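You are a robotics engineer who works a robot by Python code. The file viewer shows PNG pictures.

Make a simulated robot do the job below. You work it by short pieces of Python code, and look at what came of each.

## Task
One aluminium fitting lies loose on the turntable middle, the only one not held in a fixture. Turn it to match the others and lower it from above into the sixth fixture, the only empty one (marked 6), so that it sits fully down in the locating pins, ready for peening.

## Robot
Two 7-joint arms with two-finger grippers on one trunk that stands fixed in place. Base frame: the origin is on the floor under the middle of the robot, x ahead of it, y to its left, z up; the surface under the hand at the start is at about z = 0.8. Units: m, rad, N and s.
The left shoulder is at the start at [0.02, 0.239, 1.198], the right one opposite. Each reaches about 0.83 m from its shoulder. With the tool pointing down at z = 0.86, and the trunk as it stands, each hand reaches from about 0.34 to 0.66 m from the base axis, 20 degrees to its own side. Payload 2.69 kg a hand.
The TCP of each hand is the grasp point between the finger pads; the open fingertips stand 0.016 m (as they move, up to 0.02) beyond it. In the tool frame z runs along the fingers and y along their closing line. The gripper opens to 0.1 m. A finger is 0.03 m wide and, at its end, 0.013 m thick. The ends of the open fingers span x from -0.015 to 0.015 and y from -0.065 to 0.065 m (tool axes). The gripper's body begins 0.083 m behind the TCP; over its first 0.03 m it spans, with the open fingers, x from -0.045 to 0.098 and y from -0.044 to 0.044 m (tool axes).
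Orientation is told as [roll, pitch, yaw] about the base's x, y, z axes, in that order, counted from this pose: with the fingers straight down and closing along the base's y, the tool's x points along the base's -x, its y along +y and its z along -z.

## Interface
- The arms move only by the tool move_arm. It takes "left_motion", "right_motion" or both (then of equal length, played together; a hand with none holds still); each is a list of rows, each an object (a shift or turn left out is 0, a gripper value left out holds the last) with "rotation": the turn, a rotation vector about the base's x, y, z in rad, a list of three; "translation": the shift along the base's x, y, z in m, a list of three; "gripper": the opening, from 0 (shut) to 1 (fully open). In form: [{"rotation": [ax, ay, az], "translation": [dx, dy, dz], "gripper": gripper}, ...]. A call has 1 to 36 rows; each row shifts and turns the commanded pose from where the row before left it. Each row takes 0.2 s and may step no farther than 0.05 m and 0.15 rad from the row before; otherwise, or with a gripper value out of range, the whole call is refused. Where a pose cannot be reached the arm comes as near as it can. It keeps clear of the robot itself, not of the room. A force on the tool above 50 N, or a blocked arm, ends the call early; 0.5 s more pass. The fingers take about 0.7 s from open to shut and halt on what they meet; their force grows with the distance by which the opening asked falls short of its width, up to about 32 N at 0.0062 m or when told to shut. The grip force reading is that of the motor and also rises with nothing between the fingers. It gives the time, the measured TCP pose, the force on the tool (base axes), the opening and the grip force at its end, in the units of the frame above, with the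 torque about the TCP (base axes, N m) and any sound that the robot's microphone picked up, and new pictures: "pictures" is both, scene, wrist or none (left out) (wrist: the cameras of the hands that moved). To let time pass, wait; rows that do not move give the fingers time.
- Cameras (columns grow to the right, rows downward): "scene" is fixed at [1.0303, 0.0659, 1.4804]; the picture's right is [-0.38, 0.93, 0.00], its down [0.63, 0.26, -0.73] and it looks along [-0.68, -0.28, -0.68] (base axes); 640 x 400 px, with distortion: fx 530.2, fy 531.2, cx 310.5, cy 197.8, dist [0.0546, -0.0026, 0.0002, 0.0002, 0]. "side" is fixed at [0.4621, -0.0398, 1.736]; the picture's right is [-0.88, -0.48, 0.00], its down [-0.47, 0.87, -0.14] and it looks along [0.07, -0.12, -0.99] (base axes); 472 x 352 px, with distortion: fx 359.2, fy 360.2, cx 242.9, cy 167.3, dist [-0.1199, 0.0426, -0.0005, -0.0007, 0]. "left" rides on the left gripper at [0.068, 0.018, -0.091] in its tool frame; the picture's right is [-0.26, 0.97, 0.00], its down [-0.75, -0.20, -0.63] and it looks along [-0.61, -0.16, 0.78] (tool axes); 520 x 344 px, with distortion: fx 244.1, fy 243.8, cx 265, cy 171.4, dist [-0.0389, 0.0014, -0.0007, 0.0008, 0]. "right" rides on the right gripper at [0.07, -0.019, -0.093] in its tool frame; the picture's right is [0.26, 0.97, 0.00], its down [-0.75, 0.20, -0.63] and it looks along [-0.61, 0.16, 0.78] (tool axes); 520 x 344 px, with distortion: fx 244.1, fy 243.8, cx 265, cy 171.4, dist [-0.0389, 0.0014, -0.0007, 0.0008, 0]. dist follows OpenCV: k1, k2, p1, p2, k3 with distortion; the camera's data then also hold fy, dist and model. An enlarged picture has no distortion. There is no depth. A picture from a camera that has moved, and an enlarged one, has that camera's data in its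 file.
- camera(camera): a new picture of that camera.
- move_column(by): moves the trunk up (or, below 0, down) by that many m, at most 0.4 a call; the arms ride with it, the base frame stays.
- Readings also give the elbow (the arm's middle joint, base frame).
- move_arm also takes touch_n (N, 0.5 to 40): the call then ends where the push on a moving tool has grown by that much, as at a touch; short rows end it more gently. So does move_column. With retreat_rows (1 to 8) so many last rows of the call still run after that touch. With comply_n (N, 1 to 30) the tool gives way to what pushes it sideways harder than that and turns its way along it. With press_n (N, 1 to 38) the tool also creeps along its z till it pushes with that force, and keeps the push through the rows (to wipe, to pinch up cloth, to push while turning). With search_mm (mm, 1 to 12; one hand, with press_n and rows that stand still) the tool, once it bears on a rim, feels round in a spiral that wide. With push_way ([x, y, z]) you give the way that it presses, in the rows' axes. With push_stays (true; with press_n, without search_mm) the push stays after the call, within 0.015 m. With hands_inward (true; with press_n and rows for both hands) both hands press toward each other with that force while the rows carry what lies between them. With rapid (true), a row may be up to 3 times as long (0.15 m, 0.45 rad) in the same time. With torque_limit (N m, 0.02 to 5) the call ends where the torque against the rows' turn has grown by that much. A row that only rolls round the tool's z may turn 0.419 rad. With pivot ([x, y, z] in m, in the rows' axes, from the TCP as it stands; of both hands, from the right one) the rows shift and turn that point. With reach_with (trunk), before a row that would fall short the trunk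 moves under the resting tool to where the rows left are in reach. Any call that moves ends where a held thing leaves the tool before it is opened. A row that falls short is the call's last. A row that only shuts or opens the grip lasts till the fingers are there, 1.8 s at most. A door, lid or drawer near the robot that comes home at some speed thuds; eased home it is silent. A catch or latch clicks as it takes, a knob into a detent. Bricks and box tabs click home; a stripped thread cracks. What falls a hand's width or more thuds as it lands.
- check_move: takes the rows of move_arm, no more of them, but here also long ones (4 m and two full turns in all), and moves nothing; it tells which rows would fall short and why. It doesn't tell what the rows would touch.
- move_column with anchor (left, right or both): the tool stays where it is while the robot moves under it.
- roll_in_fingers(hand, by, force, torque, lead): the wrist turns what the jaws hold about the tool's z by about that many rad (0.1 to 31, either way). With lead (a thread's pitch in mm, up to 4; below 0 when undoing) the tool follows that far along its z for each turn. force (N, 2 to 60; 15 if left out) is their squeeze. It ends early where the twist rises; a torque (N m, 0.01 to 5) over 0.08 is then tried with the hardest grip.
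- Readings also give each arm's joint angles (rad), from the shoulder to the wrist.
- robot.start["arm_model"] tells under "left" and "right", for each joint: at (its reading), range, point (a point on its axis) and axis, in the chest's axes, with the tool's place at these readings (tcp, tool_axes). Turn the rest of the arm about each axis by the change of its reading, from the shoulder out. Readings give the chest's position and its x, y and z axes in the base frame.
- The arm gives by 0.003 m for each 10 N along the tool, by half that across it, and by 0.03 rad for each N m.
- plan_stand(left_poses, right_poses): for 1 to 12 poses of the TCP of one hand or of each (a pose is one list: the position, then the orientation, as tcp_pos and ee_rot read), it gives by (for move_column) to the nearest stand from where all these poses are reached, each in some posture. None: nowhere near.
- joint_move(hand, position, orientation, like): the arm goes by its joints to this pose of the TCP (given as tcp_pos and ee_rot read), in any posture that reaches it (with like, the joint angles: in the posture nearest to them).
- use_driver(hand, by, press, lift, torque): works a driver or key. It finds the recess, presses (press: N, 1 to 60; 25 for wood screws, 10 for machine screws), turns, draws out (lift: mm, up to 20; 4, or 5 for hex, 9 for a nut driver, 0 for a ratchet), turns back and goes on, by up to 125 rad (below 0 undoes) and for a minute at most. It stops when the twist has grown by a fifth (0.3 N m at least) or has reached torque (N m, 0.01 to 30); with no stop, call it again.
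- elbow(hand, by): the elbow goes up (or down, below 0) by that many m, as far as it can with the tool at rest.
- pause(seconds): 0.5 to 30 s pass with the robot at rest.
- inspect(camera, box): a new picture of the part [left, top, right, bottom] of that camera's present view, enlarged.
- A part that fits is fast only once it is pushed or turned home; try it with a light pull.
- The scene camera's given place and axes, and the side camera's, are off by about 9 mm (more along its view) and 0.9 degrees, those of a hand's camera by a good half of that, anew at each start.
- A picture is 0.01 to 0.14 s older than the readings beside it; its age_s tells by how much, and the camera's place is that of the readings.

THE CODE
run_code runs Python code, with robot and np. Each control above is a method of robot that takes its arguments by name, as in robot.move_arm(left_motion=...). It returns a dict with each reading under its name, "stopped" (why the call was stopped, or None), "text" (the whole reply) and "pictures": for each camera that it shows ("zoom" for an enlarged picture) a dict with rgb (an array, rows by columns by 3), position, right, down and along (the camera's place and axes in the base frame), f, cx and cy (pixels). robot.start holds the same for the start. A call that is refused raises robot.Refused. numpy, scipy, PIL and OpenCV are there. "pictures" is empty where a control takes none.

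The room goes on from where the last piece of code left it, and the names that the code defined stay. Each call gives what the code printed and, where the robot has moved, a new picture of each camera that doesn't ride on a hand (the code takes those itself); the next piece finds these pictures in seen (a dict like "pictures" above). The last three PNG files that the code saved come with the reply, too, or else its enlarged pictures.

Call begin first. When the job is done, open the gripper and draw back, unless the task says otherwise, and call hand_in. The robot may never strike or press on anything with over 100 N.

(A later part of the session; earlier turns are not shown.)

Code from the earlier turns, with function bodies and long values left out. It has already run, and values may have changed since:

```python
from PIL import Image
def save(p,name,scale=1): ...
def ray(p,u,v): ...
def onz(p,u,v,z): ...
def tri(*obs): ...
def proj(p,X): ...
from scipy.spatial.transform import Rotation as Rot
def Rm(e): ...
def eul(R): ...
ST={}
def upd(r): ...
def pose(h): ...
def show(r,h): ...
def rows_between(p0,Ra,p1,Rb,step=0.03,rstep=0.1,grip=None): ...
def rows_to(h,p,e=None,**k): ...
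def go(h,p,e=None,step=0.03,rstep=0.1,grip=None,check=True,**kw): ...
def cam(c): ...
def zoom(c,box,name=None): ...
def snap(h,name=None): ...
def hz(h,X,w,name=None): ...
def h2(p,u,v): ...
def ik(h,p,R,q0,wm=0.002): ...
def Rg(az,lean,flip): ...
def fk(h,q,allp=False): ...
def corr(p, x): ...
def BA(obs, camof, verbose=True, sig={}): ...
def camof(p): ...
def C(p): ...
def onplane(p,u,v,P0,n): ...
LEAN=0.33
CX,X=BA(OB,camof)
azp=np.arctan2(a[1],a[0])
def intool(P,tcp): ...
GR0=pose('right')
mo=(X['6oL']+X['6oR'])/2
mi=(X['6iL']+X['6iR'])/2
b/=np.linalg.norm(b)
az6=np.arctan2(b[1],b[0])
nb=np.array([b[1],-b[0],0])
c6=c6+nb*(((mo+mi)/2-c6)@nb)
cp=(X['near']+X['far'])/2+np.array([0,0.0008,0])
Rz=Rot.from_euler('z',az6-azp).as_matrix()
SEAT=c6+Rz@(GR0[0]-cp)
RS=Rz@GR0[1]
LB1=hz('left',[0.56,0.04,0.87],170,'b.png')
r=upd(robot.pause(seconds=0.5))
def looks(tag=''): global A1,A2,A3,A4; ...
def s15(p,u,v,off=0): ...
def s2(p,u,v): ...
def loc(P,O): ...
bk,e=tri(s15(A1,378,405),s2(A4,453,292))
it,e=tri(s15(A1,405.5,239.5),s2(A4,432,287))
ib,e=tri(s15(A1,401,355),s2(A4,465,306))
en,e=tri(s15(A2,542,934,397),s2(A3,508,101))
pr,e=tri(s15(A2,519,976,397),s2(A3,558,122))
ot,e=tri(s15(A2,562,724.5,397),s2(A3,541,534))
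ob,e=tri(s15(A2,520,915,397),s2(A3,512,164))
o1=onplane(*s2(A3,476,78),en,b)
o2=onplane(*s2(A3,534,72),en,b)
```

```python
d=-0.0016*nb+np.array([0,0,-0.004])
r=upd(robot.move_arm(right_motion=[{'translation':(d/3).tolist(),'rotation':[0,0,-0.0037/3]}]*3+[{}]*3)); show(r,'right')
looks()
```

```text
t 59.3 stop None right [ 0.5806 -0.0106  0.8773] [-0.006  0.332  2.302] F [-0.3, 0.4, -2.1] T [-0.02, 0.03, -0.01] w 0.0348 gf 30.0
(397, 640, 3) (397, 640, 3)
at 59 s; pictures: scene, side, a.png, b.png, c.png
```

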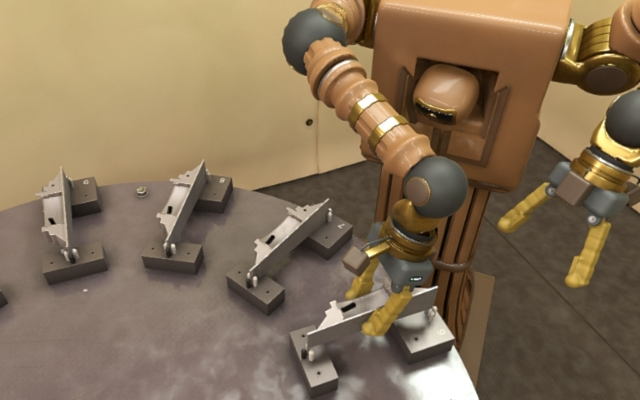

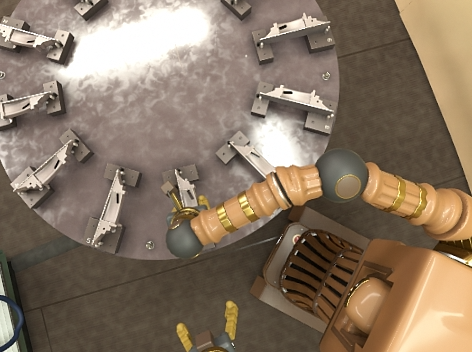

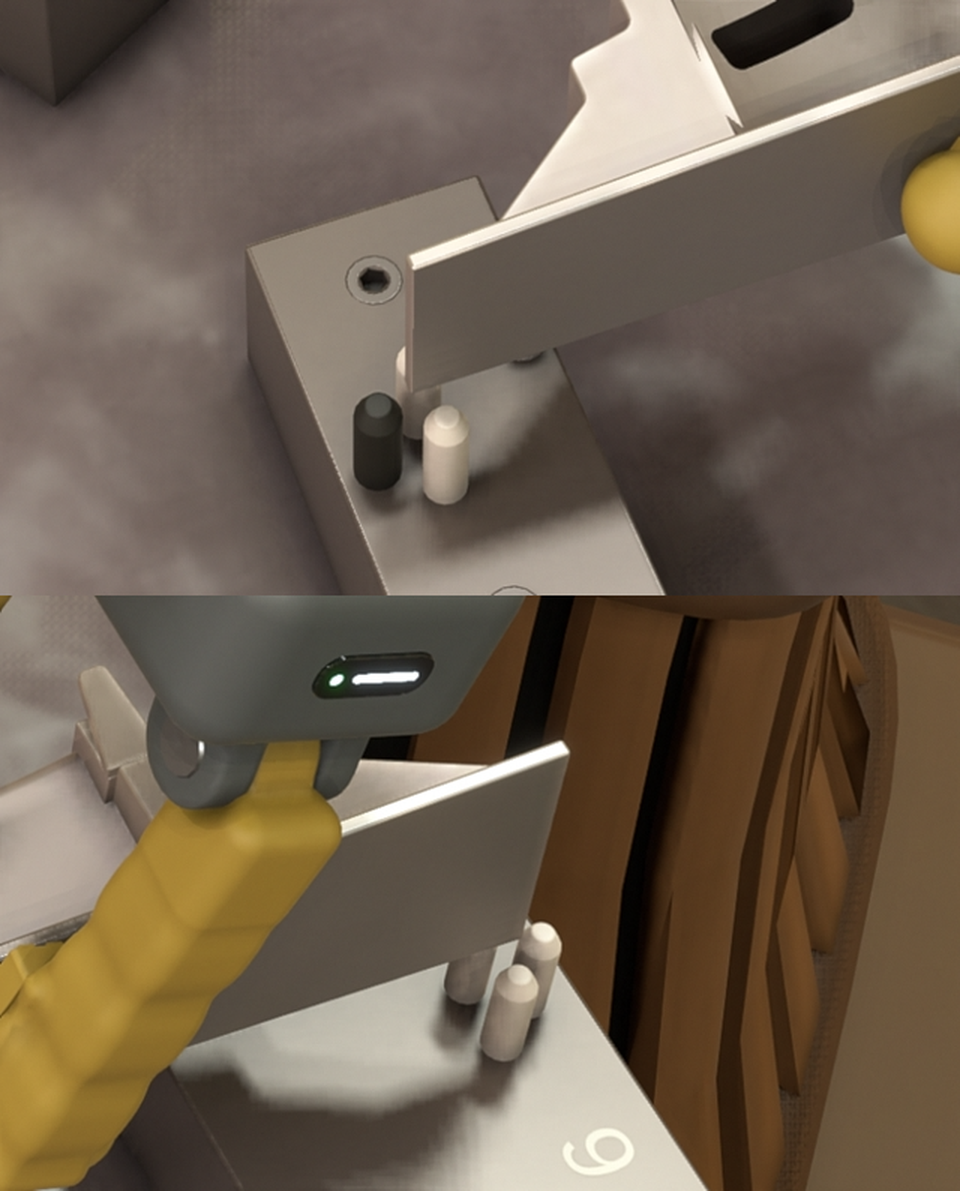

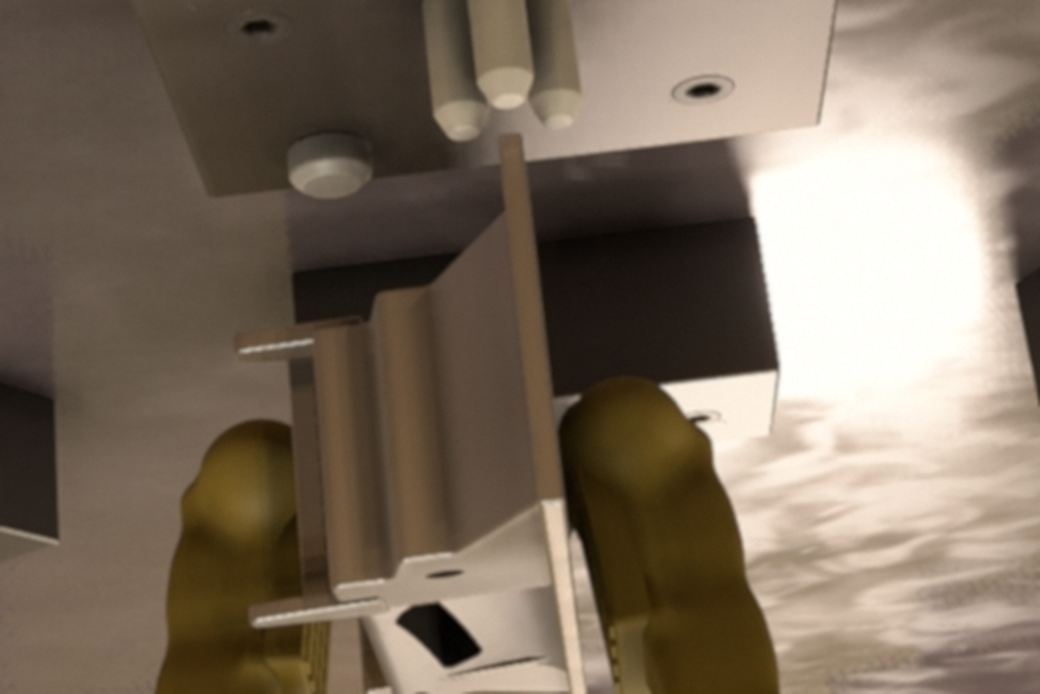

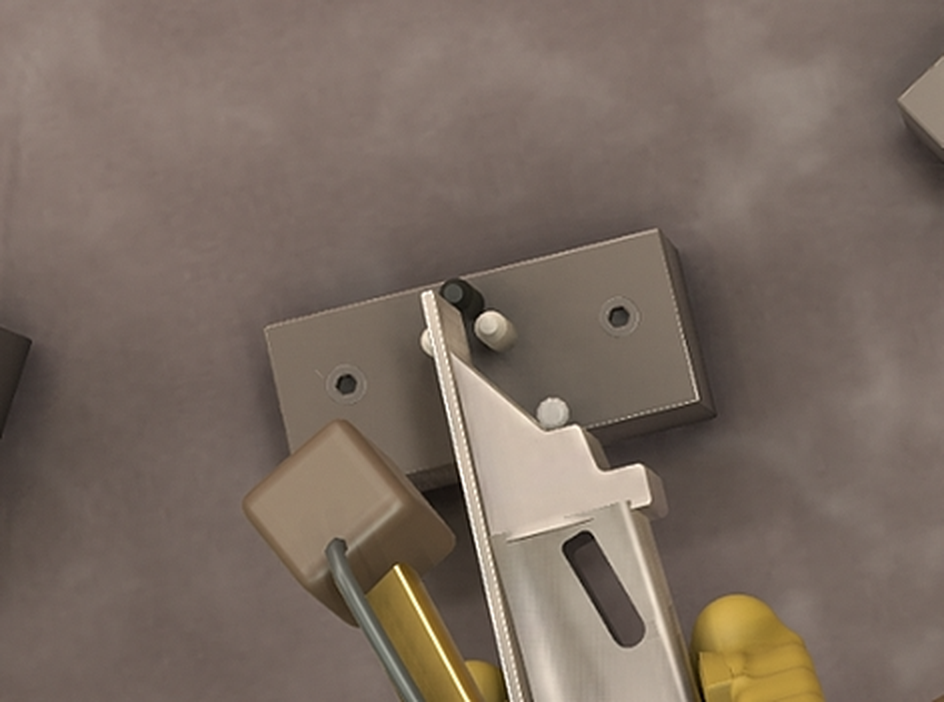

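```python
it,e=tri(s15(A1,409.5,261.5),s2(A4,428,293)); print('inner top',loc(it,bk),e)
ob,e=tri(s15(A2,522,937,397),s2(A3,522,134)); print('outer bottom plain face',loc(ob,en),e)
ot,e=tri(s15(A2,565,747,397),s2(A3,552,501)); print('outer top',loc(ot,en),e)
ok=abs(loc(it,bk)[1])<1 and abs(loc(ob,en)[1]+1.4)<1
print(ok)
if ok:
    r=upd(robot.move_arm(right_motion=[{'translation':[0,0,-0.001]}]*12,touch_n=4)); show(r,'right')
    r=upd(robot.pause(seconds=0.5)); show(r,'right')
    looks()
```

```text
inner top [-4.7 -0.2 34.3] [0.0001, 0.0001]
outer bottom plain face [ 4.6 -1.1  2.4] [0.0009, 0.0009]
outer top [ 4.6  0.6 47.3] [0.001, 0.001]
True
t 62.1 stop None right [ 0.5801 -0.011   0.8651] [-0.006  0.332  2.302] F [-0.4, 0.0, -3.1] T [0.0, 0.01, 0.03] w 0.0348 gf 30.0
t 62.6 stop None right [ 0.5801 -0.011   0.8649] [-0.006  0.332  2.302] F [-0.6, -0.1, -2.8] T [-0.02, -0.03, 0.0] w 0.0348 gf 30.6
(397, 640, 3) (397, 640, 3)
at 63 s; pictures: scene, side, a.png, b.png, c.png
```

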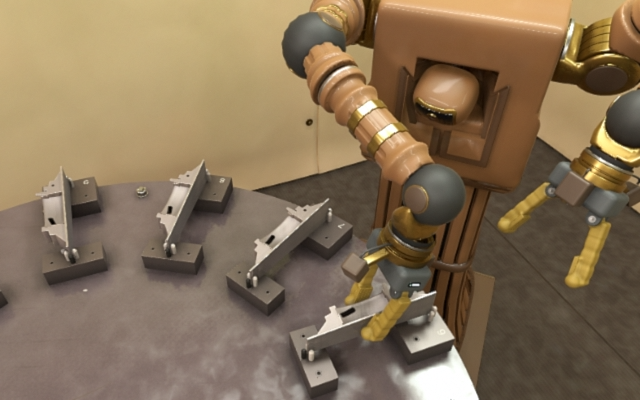

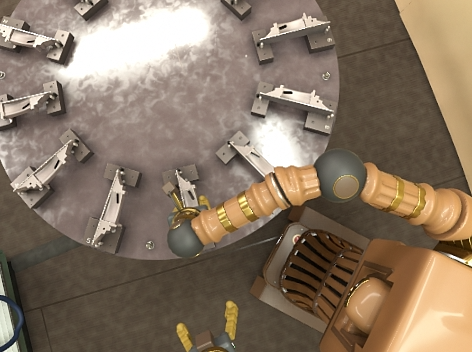

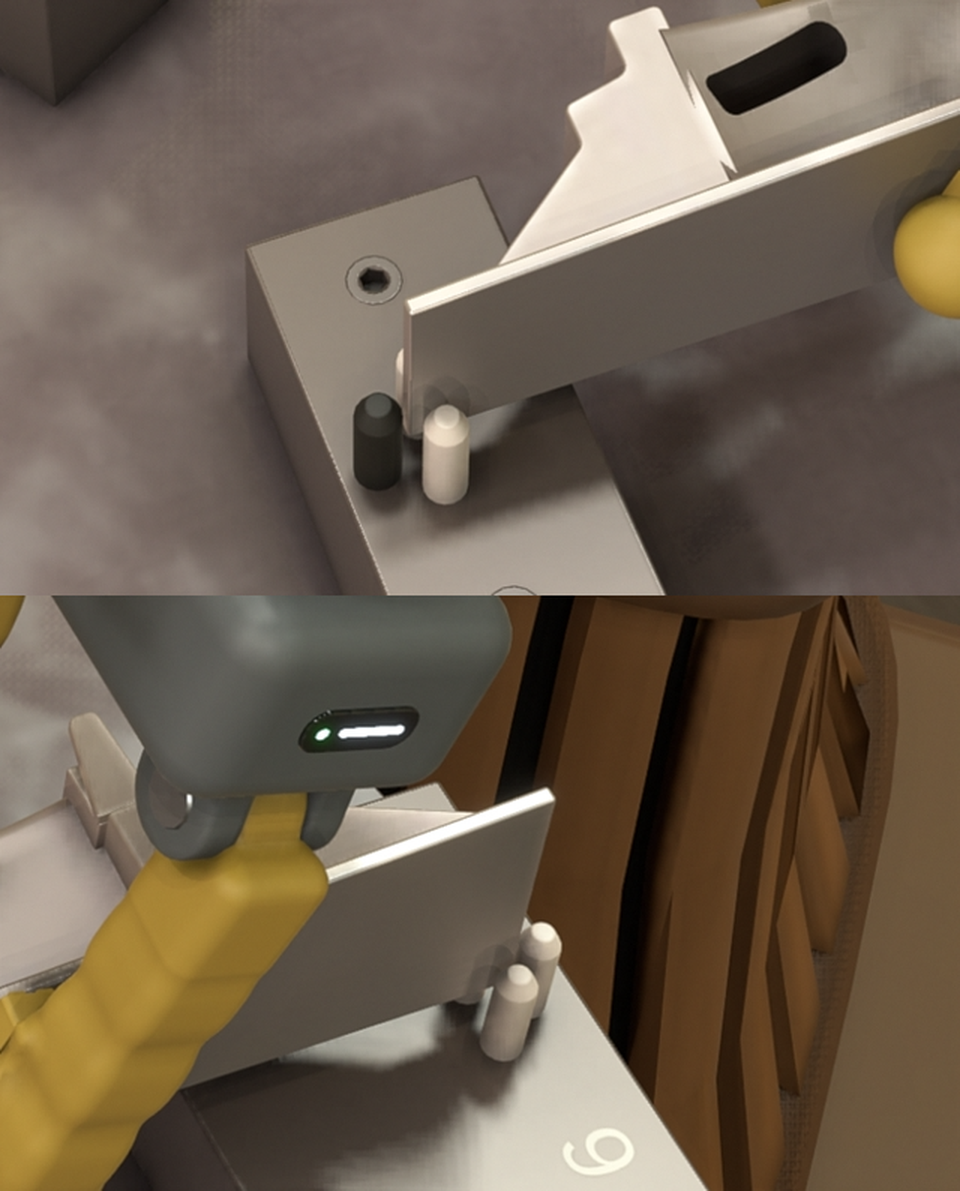

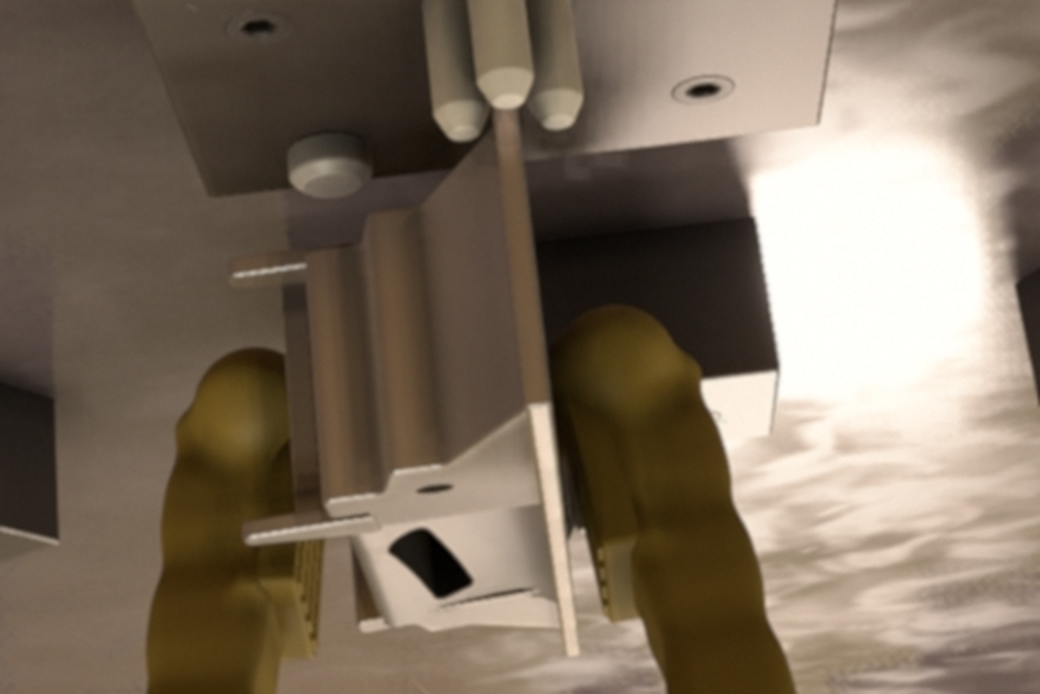

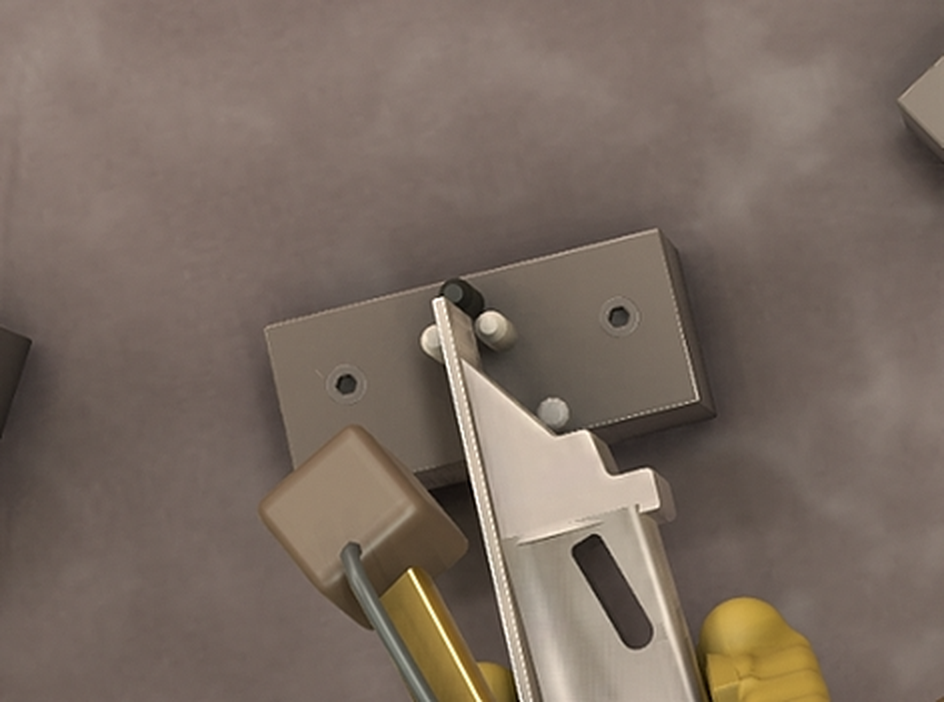

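```python
d=(-0.00004*nb+np.array([0,0,-0.001])).tolist()
r=upd(robot.move_arm(right_motion=[{'translation':d}]*14,touch_n=7)); show(r,'right')
r=upd(robot.pause(seconds=0.8)); show(r,'right')
looks()
```

```text
t 65.7 stop stopped in row 13 (right hand): the force on the tool changed by as much as was asked; the commanded pose now lies on the row's line, as far along as the tool got right [ 0.5805 -0.0118  0.8561] [-0.003  0.33   2.295] F [-0.4, 0.4, -2.6] T [0.0, -0.01, 0.02] w 0.0348 gf 30.5
t 66.5 stop None right [ 0.5806 -0.0117  0.8561] [-0.003  0.33   2.295] F [-0.2, -0.2, -3.1] T [-0.02, 0.0, 0.02] w 0.0348 gf 30.6
(397, 640, 3) (397, 640, 3)
at 66 s; pictures: scene, side, a.png, b.png, c.png
```

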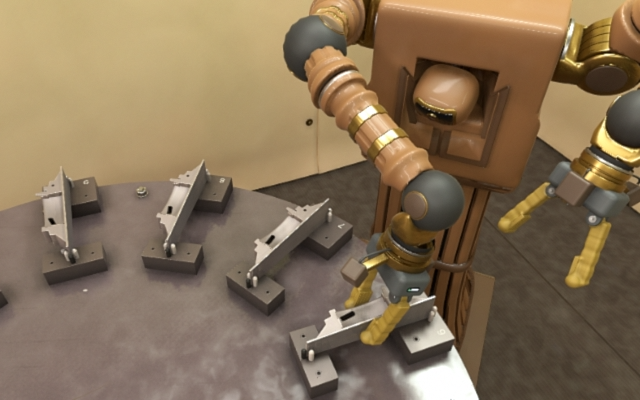

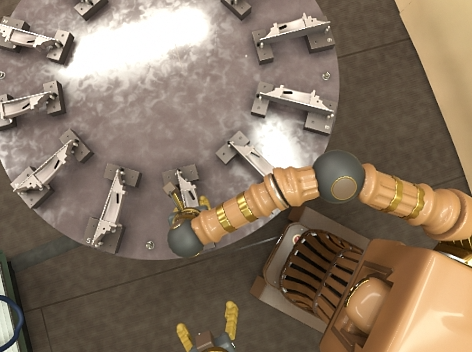

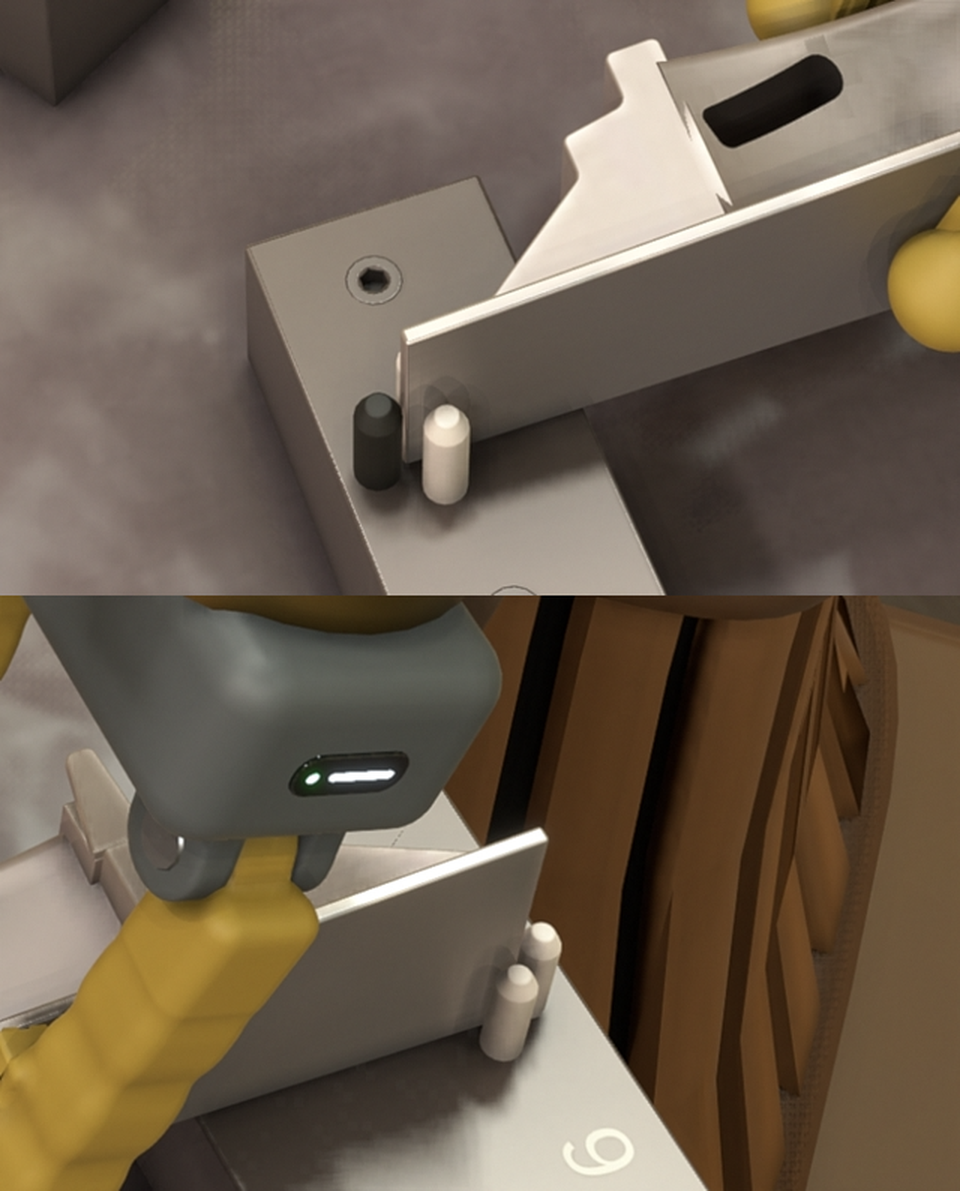

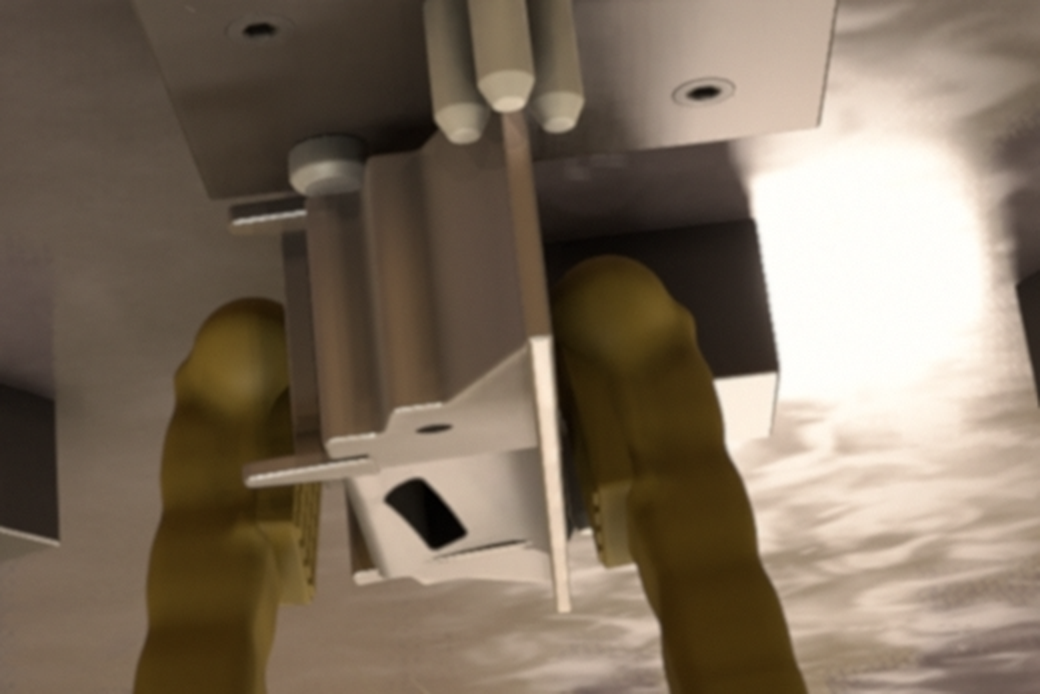

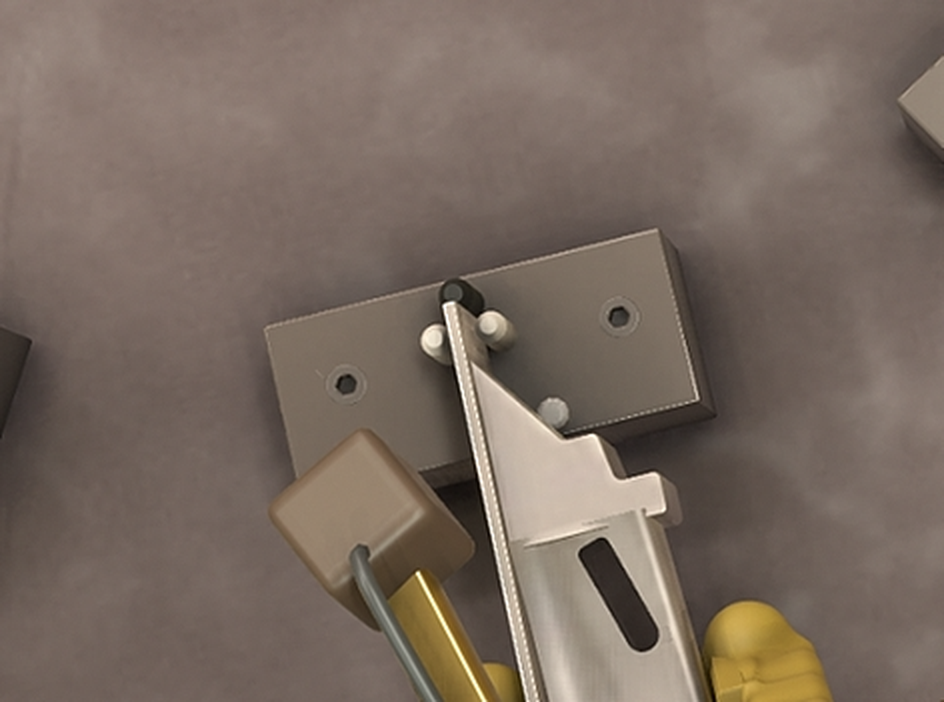

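```python
for i in range(4):
    r=upd(robot.move_arm(right_motion=[{'translation':[0,0,-0.0008]}]+[{}]*4)); show(r,'right')
    if r['right_contact_force'][2]>1.5: break
it_=None
looks()
```

```text
t 67.5 stop None right [ 0.5806 -0.0117  0.8561] [-0.005  0.33   2.293] F [-0.8, 0.2, -1.3] T [0.04, -0.03, 0.01] w 0.0348 gf 30.4
t 68.6 stop None right [ 0.5806 -0.0117  0.856 ] [-0.005  0.33   2.293] F [0.1, 0.8, 2.0] T [0.03, -0.1, 0.01] w 0.0348 gf 31.0
(397, 640, 3) (397, 640, 3)
at 69 s; pictures: scene, side, a.png, b.png, c.png
```

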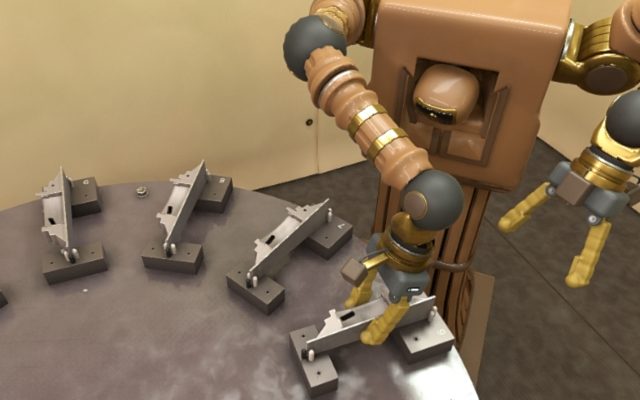

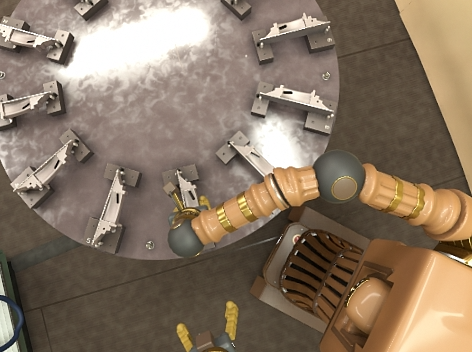

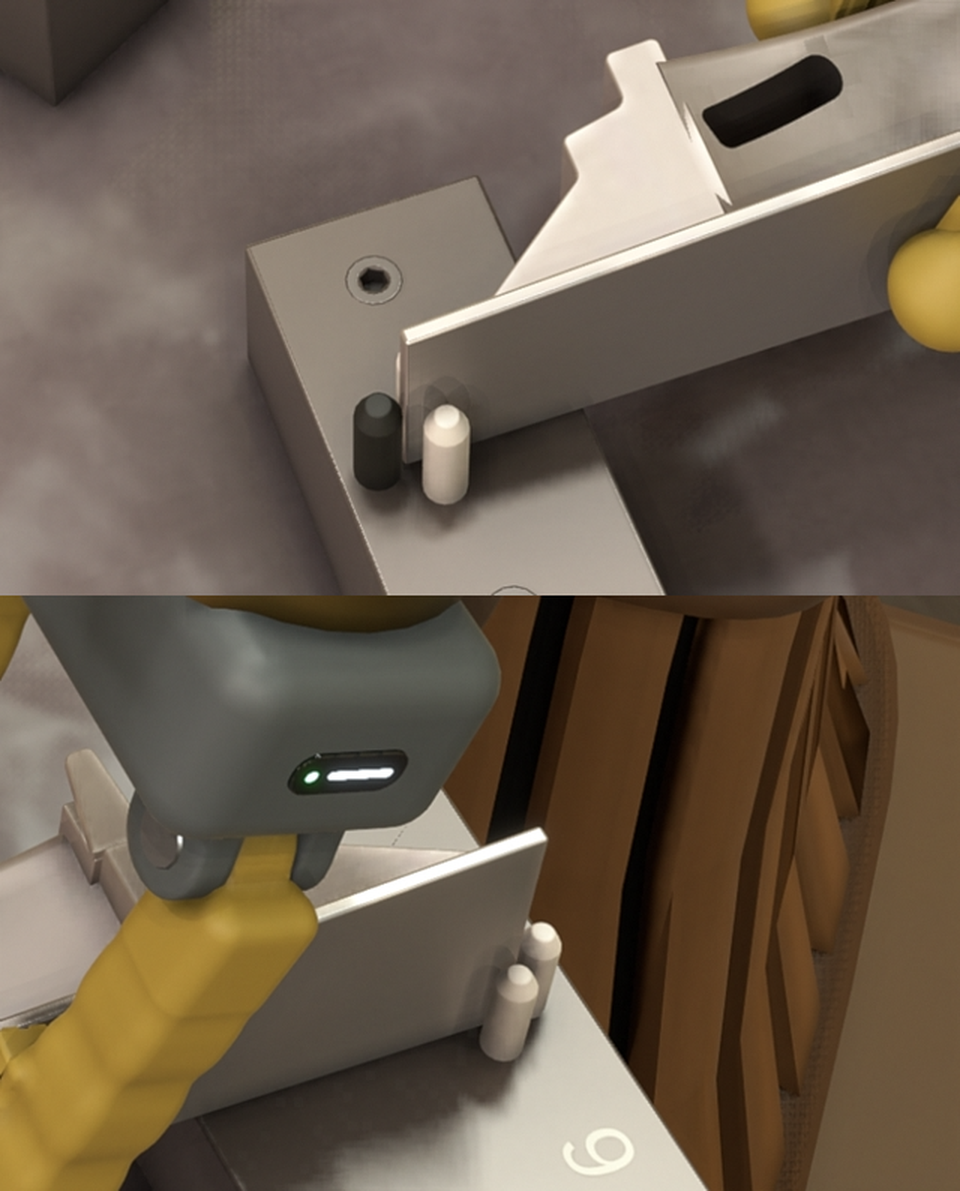

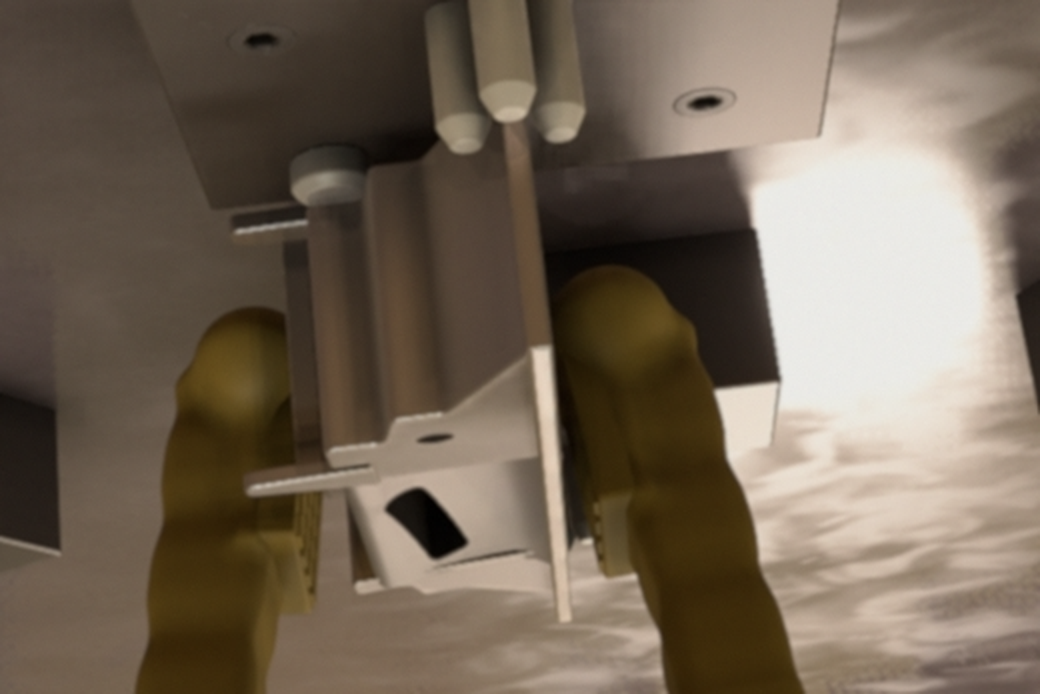

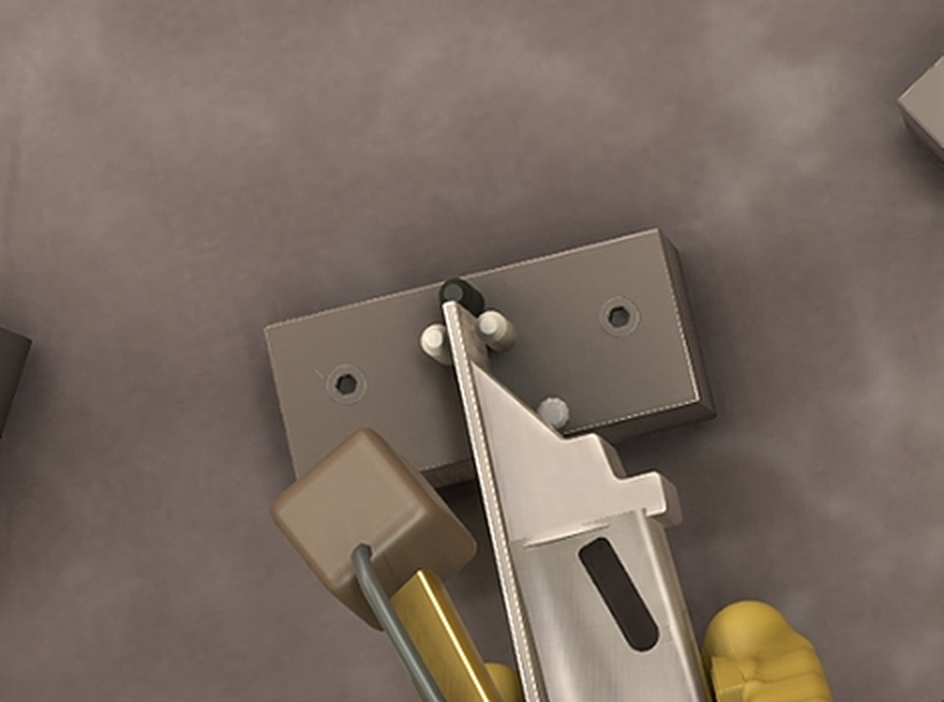

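```python
r=upd(robot.move_arm(right_motion=[{'gripper':g} for g in (0.30,0.34,0.38,0.44,0.52,0.62,0.7)]+[{}]*3)); show(r,'right')
print('width',r['right_gripper_width'])
if r['right_gripper_width']>0.06:
    r=upd(robot.move_arm(right_motion=[{'translation':[0,0,0.004]}]*4+[{'translation':[0.0012,-0.0013,0.012]}]*7,touch_n=6)); show(r,'right')
    r=upd(robot.move_arm(right_motion=[{'gripper':1.0}]+[{}]*2)); show(r,'right')
    looks()
    RM1=hz('right',[0.595,-0.004,0.86],400)
```

```text
t 72.0 stop None right [ 0.5808 -0.0121  0.8561] [-0.004  0.331  2.297] F [0.1, -0.9, -0.1] T [0.0, 0.02, -0.01] w 0.0698 gf 0.1
width 0.0698
t 76.7 stop None right [ 0.5897 -0.0206  0.9542] [-0.004  0.329  2.297] F [-0.5, 0.0, -0.3] T [0.02, 0.0, 0.01] w 0.0698 gf 0.1
t 77.9 stop None right [ 0.5905 -0.0205  0.9552] [0.002 0.337 2.297] F [0.5, 0.7, 0.6] T [0.03, -0.02, -0.02] w 0.1 gf 0.1
(397, 640, 3) (397, 640, 3)
at 78 s; pictures: scene, side, a.png, b.png, c.png
```

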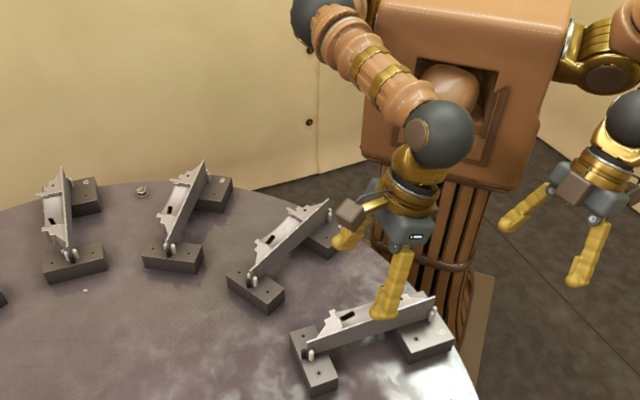

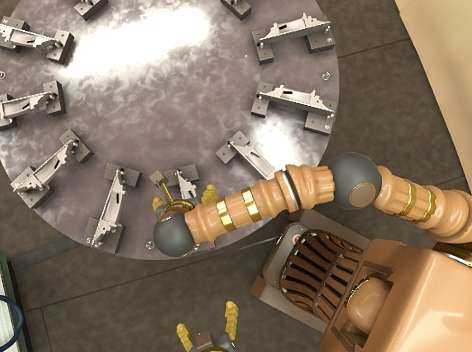

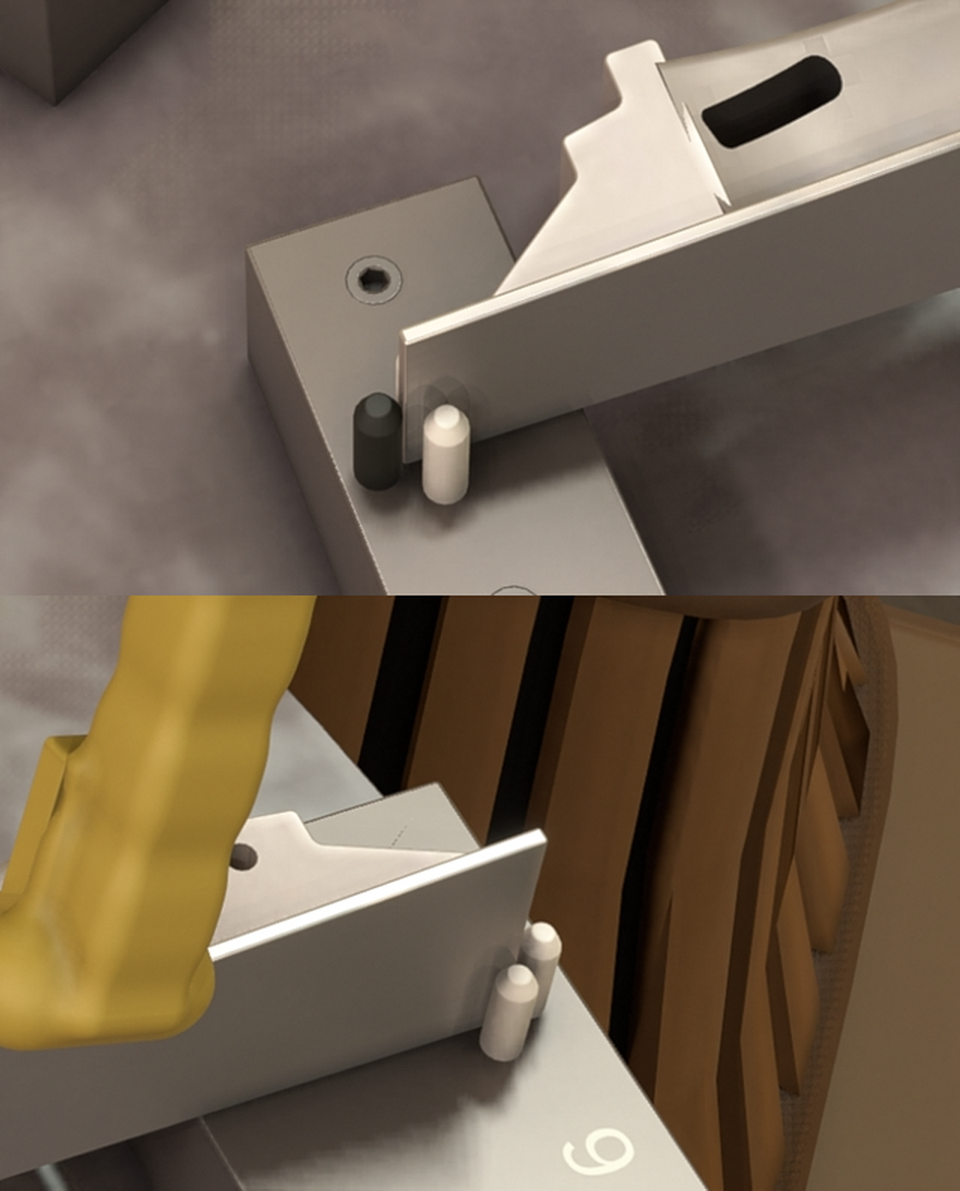

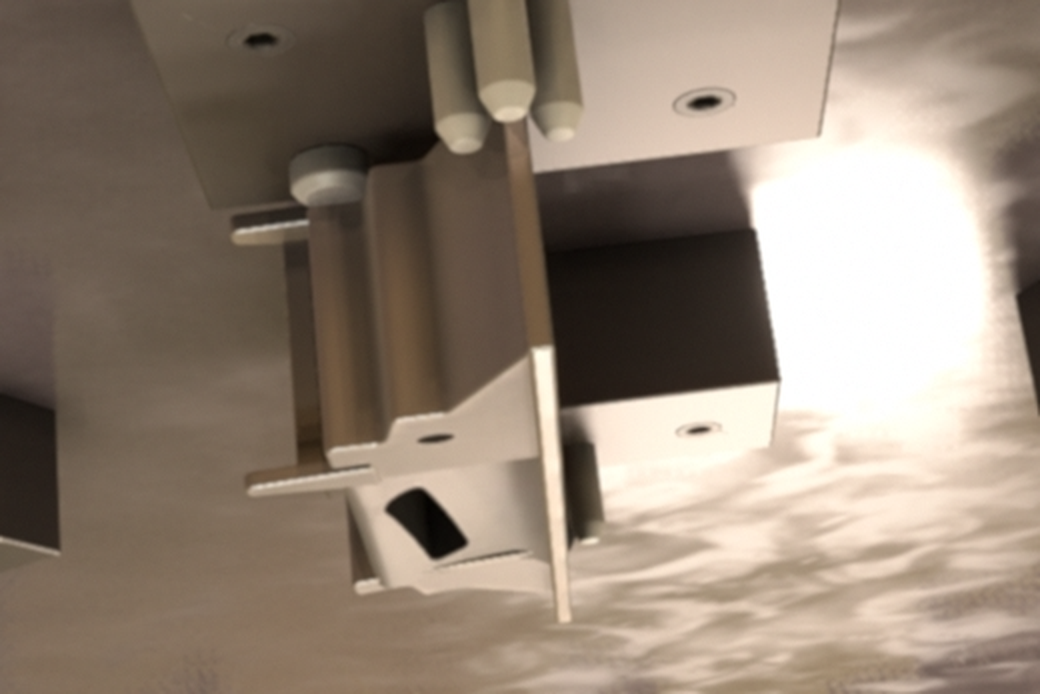

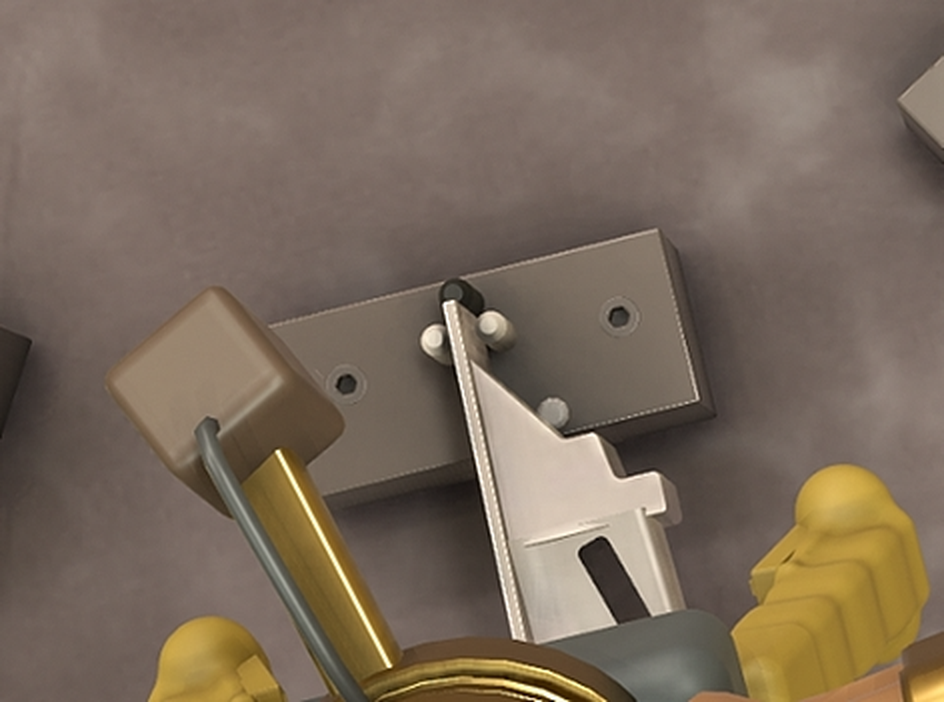

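```python
it,e=tri(s15(A1,404,337),s2(A4,449,301)); print('inner top',it,loc(it,bk),e)
en2,e=tri(s15(A2,542,934,397),s2(A3,510,114))
ot,e=tri(s15(A2,543,835,397),s2(A3,542,348)); print('outer top',ot,loc(ot,en2),e)
print('fitting 7 tops',X['7in'][2],X['7out'][2],' block top',X['6h4'][2])
ib=onplane(*s15(A1,408,463),it-0.0014*nb,nb); print('inner bottom z',ib[2])
ob=onplane(*s15(A2,204,1118,397),ot-0.0014*nb,nb); print('bottom at outer block edge z',ob[2])
save(RM1,'a.png',2)
go('right',[0.56,-0.06,1.02],Rg(-0.7,LEAN,1))
go('right',[0.47,-0.30,1.03],Rg(-0.6,0.2,1))
go('left',[0.40,0.27,1.02],Rg(-0.4,0.3,0))
upd(robot.pause(seconds=2))
F1=zoom('scene',[210,185,480,400],'b.png'); F2=zoom('side',[70,115,320,265]); save(F2,'c.png',2)
```

```text
inner top [ 0.6575 -0.0728  0.8683] [-4.1  0.7 14.4] [0.0003, 0.0003]
outer top [0.533  0.0683 0.8826] [ 5.2 -0.3 27.5] [0.0005, 0.0005]
fitting 7 tops 0.8665496779223391 0.881587101104031  block top 0.8362049485510316
inner bottom z 0.8367168474639777
bottom at outer block edge z 0.837283061699871
t 79.2 stop None right [ 0.5579 -0.0597  1.0205] [-0.004  0.328  2.443] F [-1.3, 1.1, -0.4] T [-0.02, -0.03, -0.01] w 0.1 gf 0.1
t 81.6 stop None right [ 0.473  -0.3005  1.0309] [-0.002  0.204  2.545] F [0.1, 0.6, -0.2] T [-0.02, -0.01, -0.01] w 0.1 gf 0.0
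t 83.2 stop None left [0.3979 0.2693 1.0065] [-0.012 -0.277 -0.397] F [0.5, 0.4, 0.1] T [-0.01, 0.0, 0.03] w 0.1 gf 0.0
at 85 s; pictures: scene, side, a.png, b.png, c.png
```

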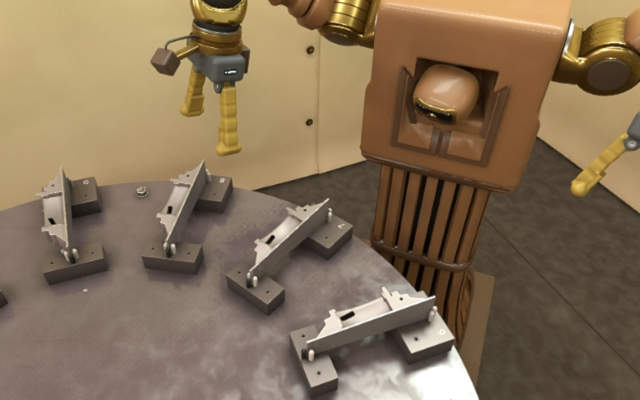

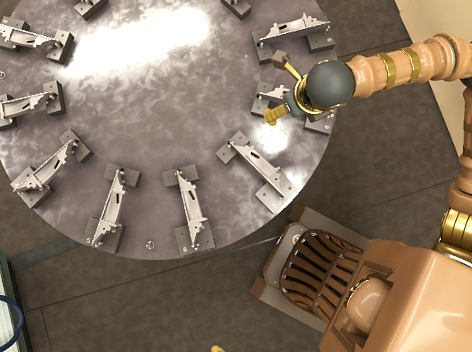

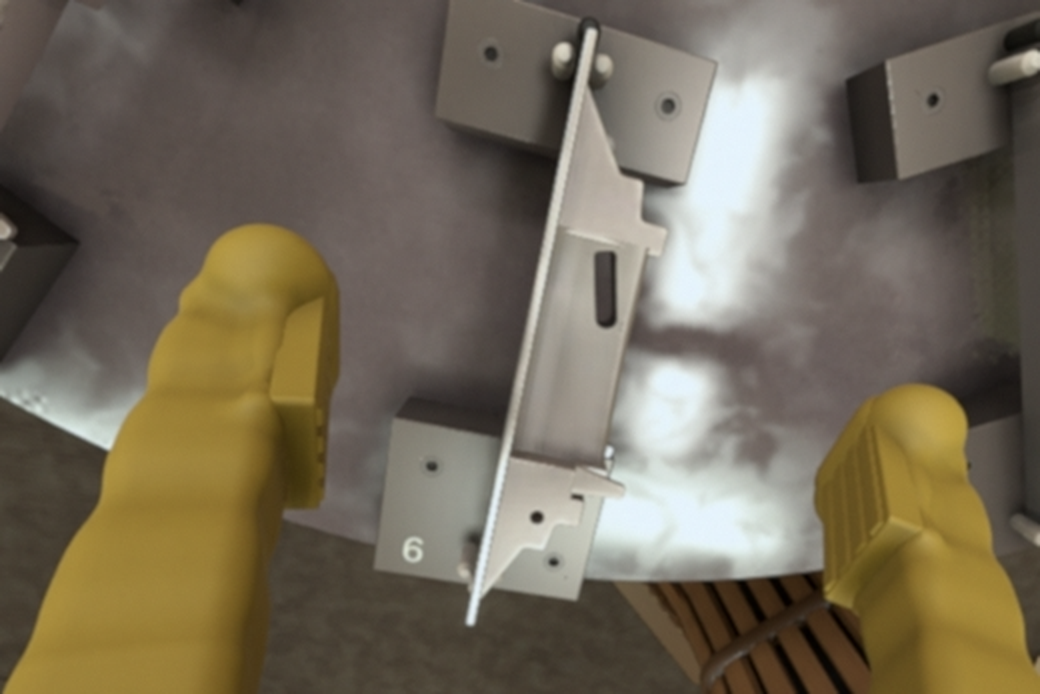

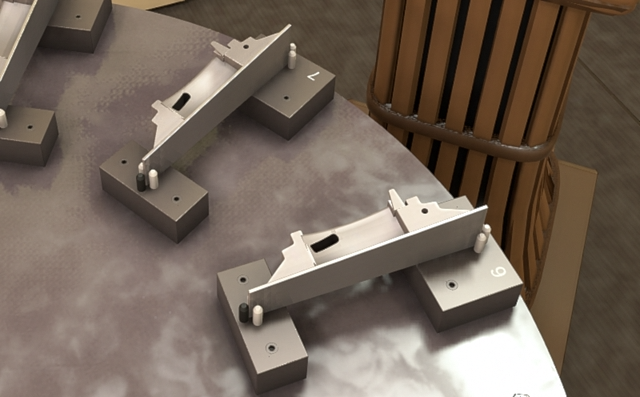

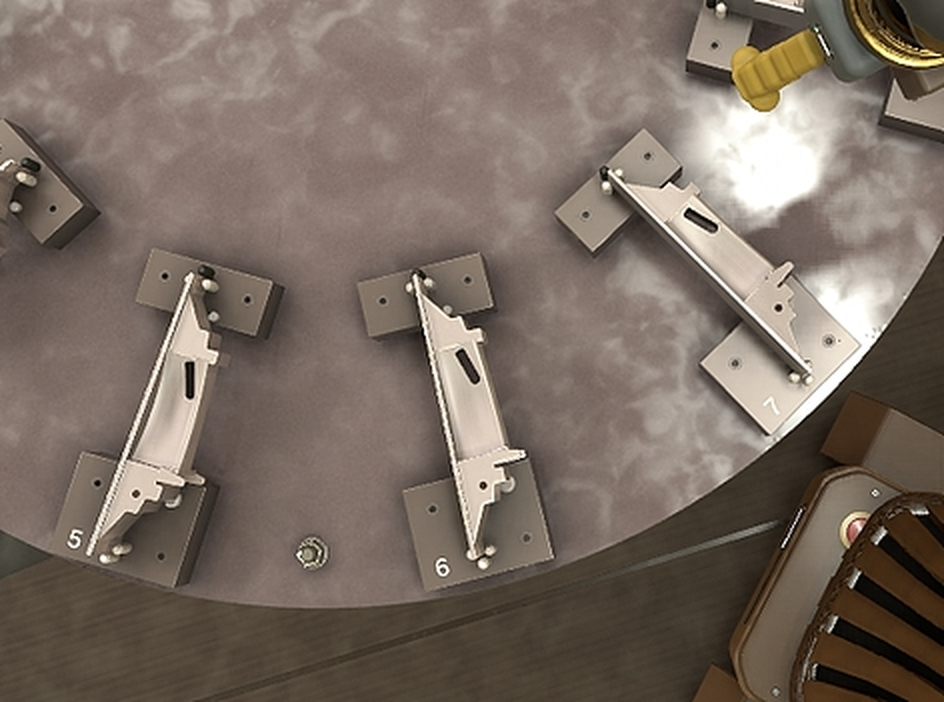

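Request:
hand_in()

```text
Handed in.
```

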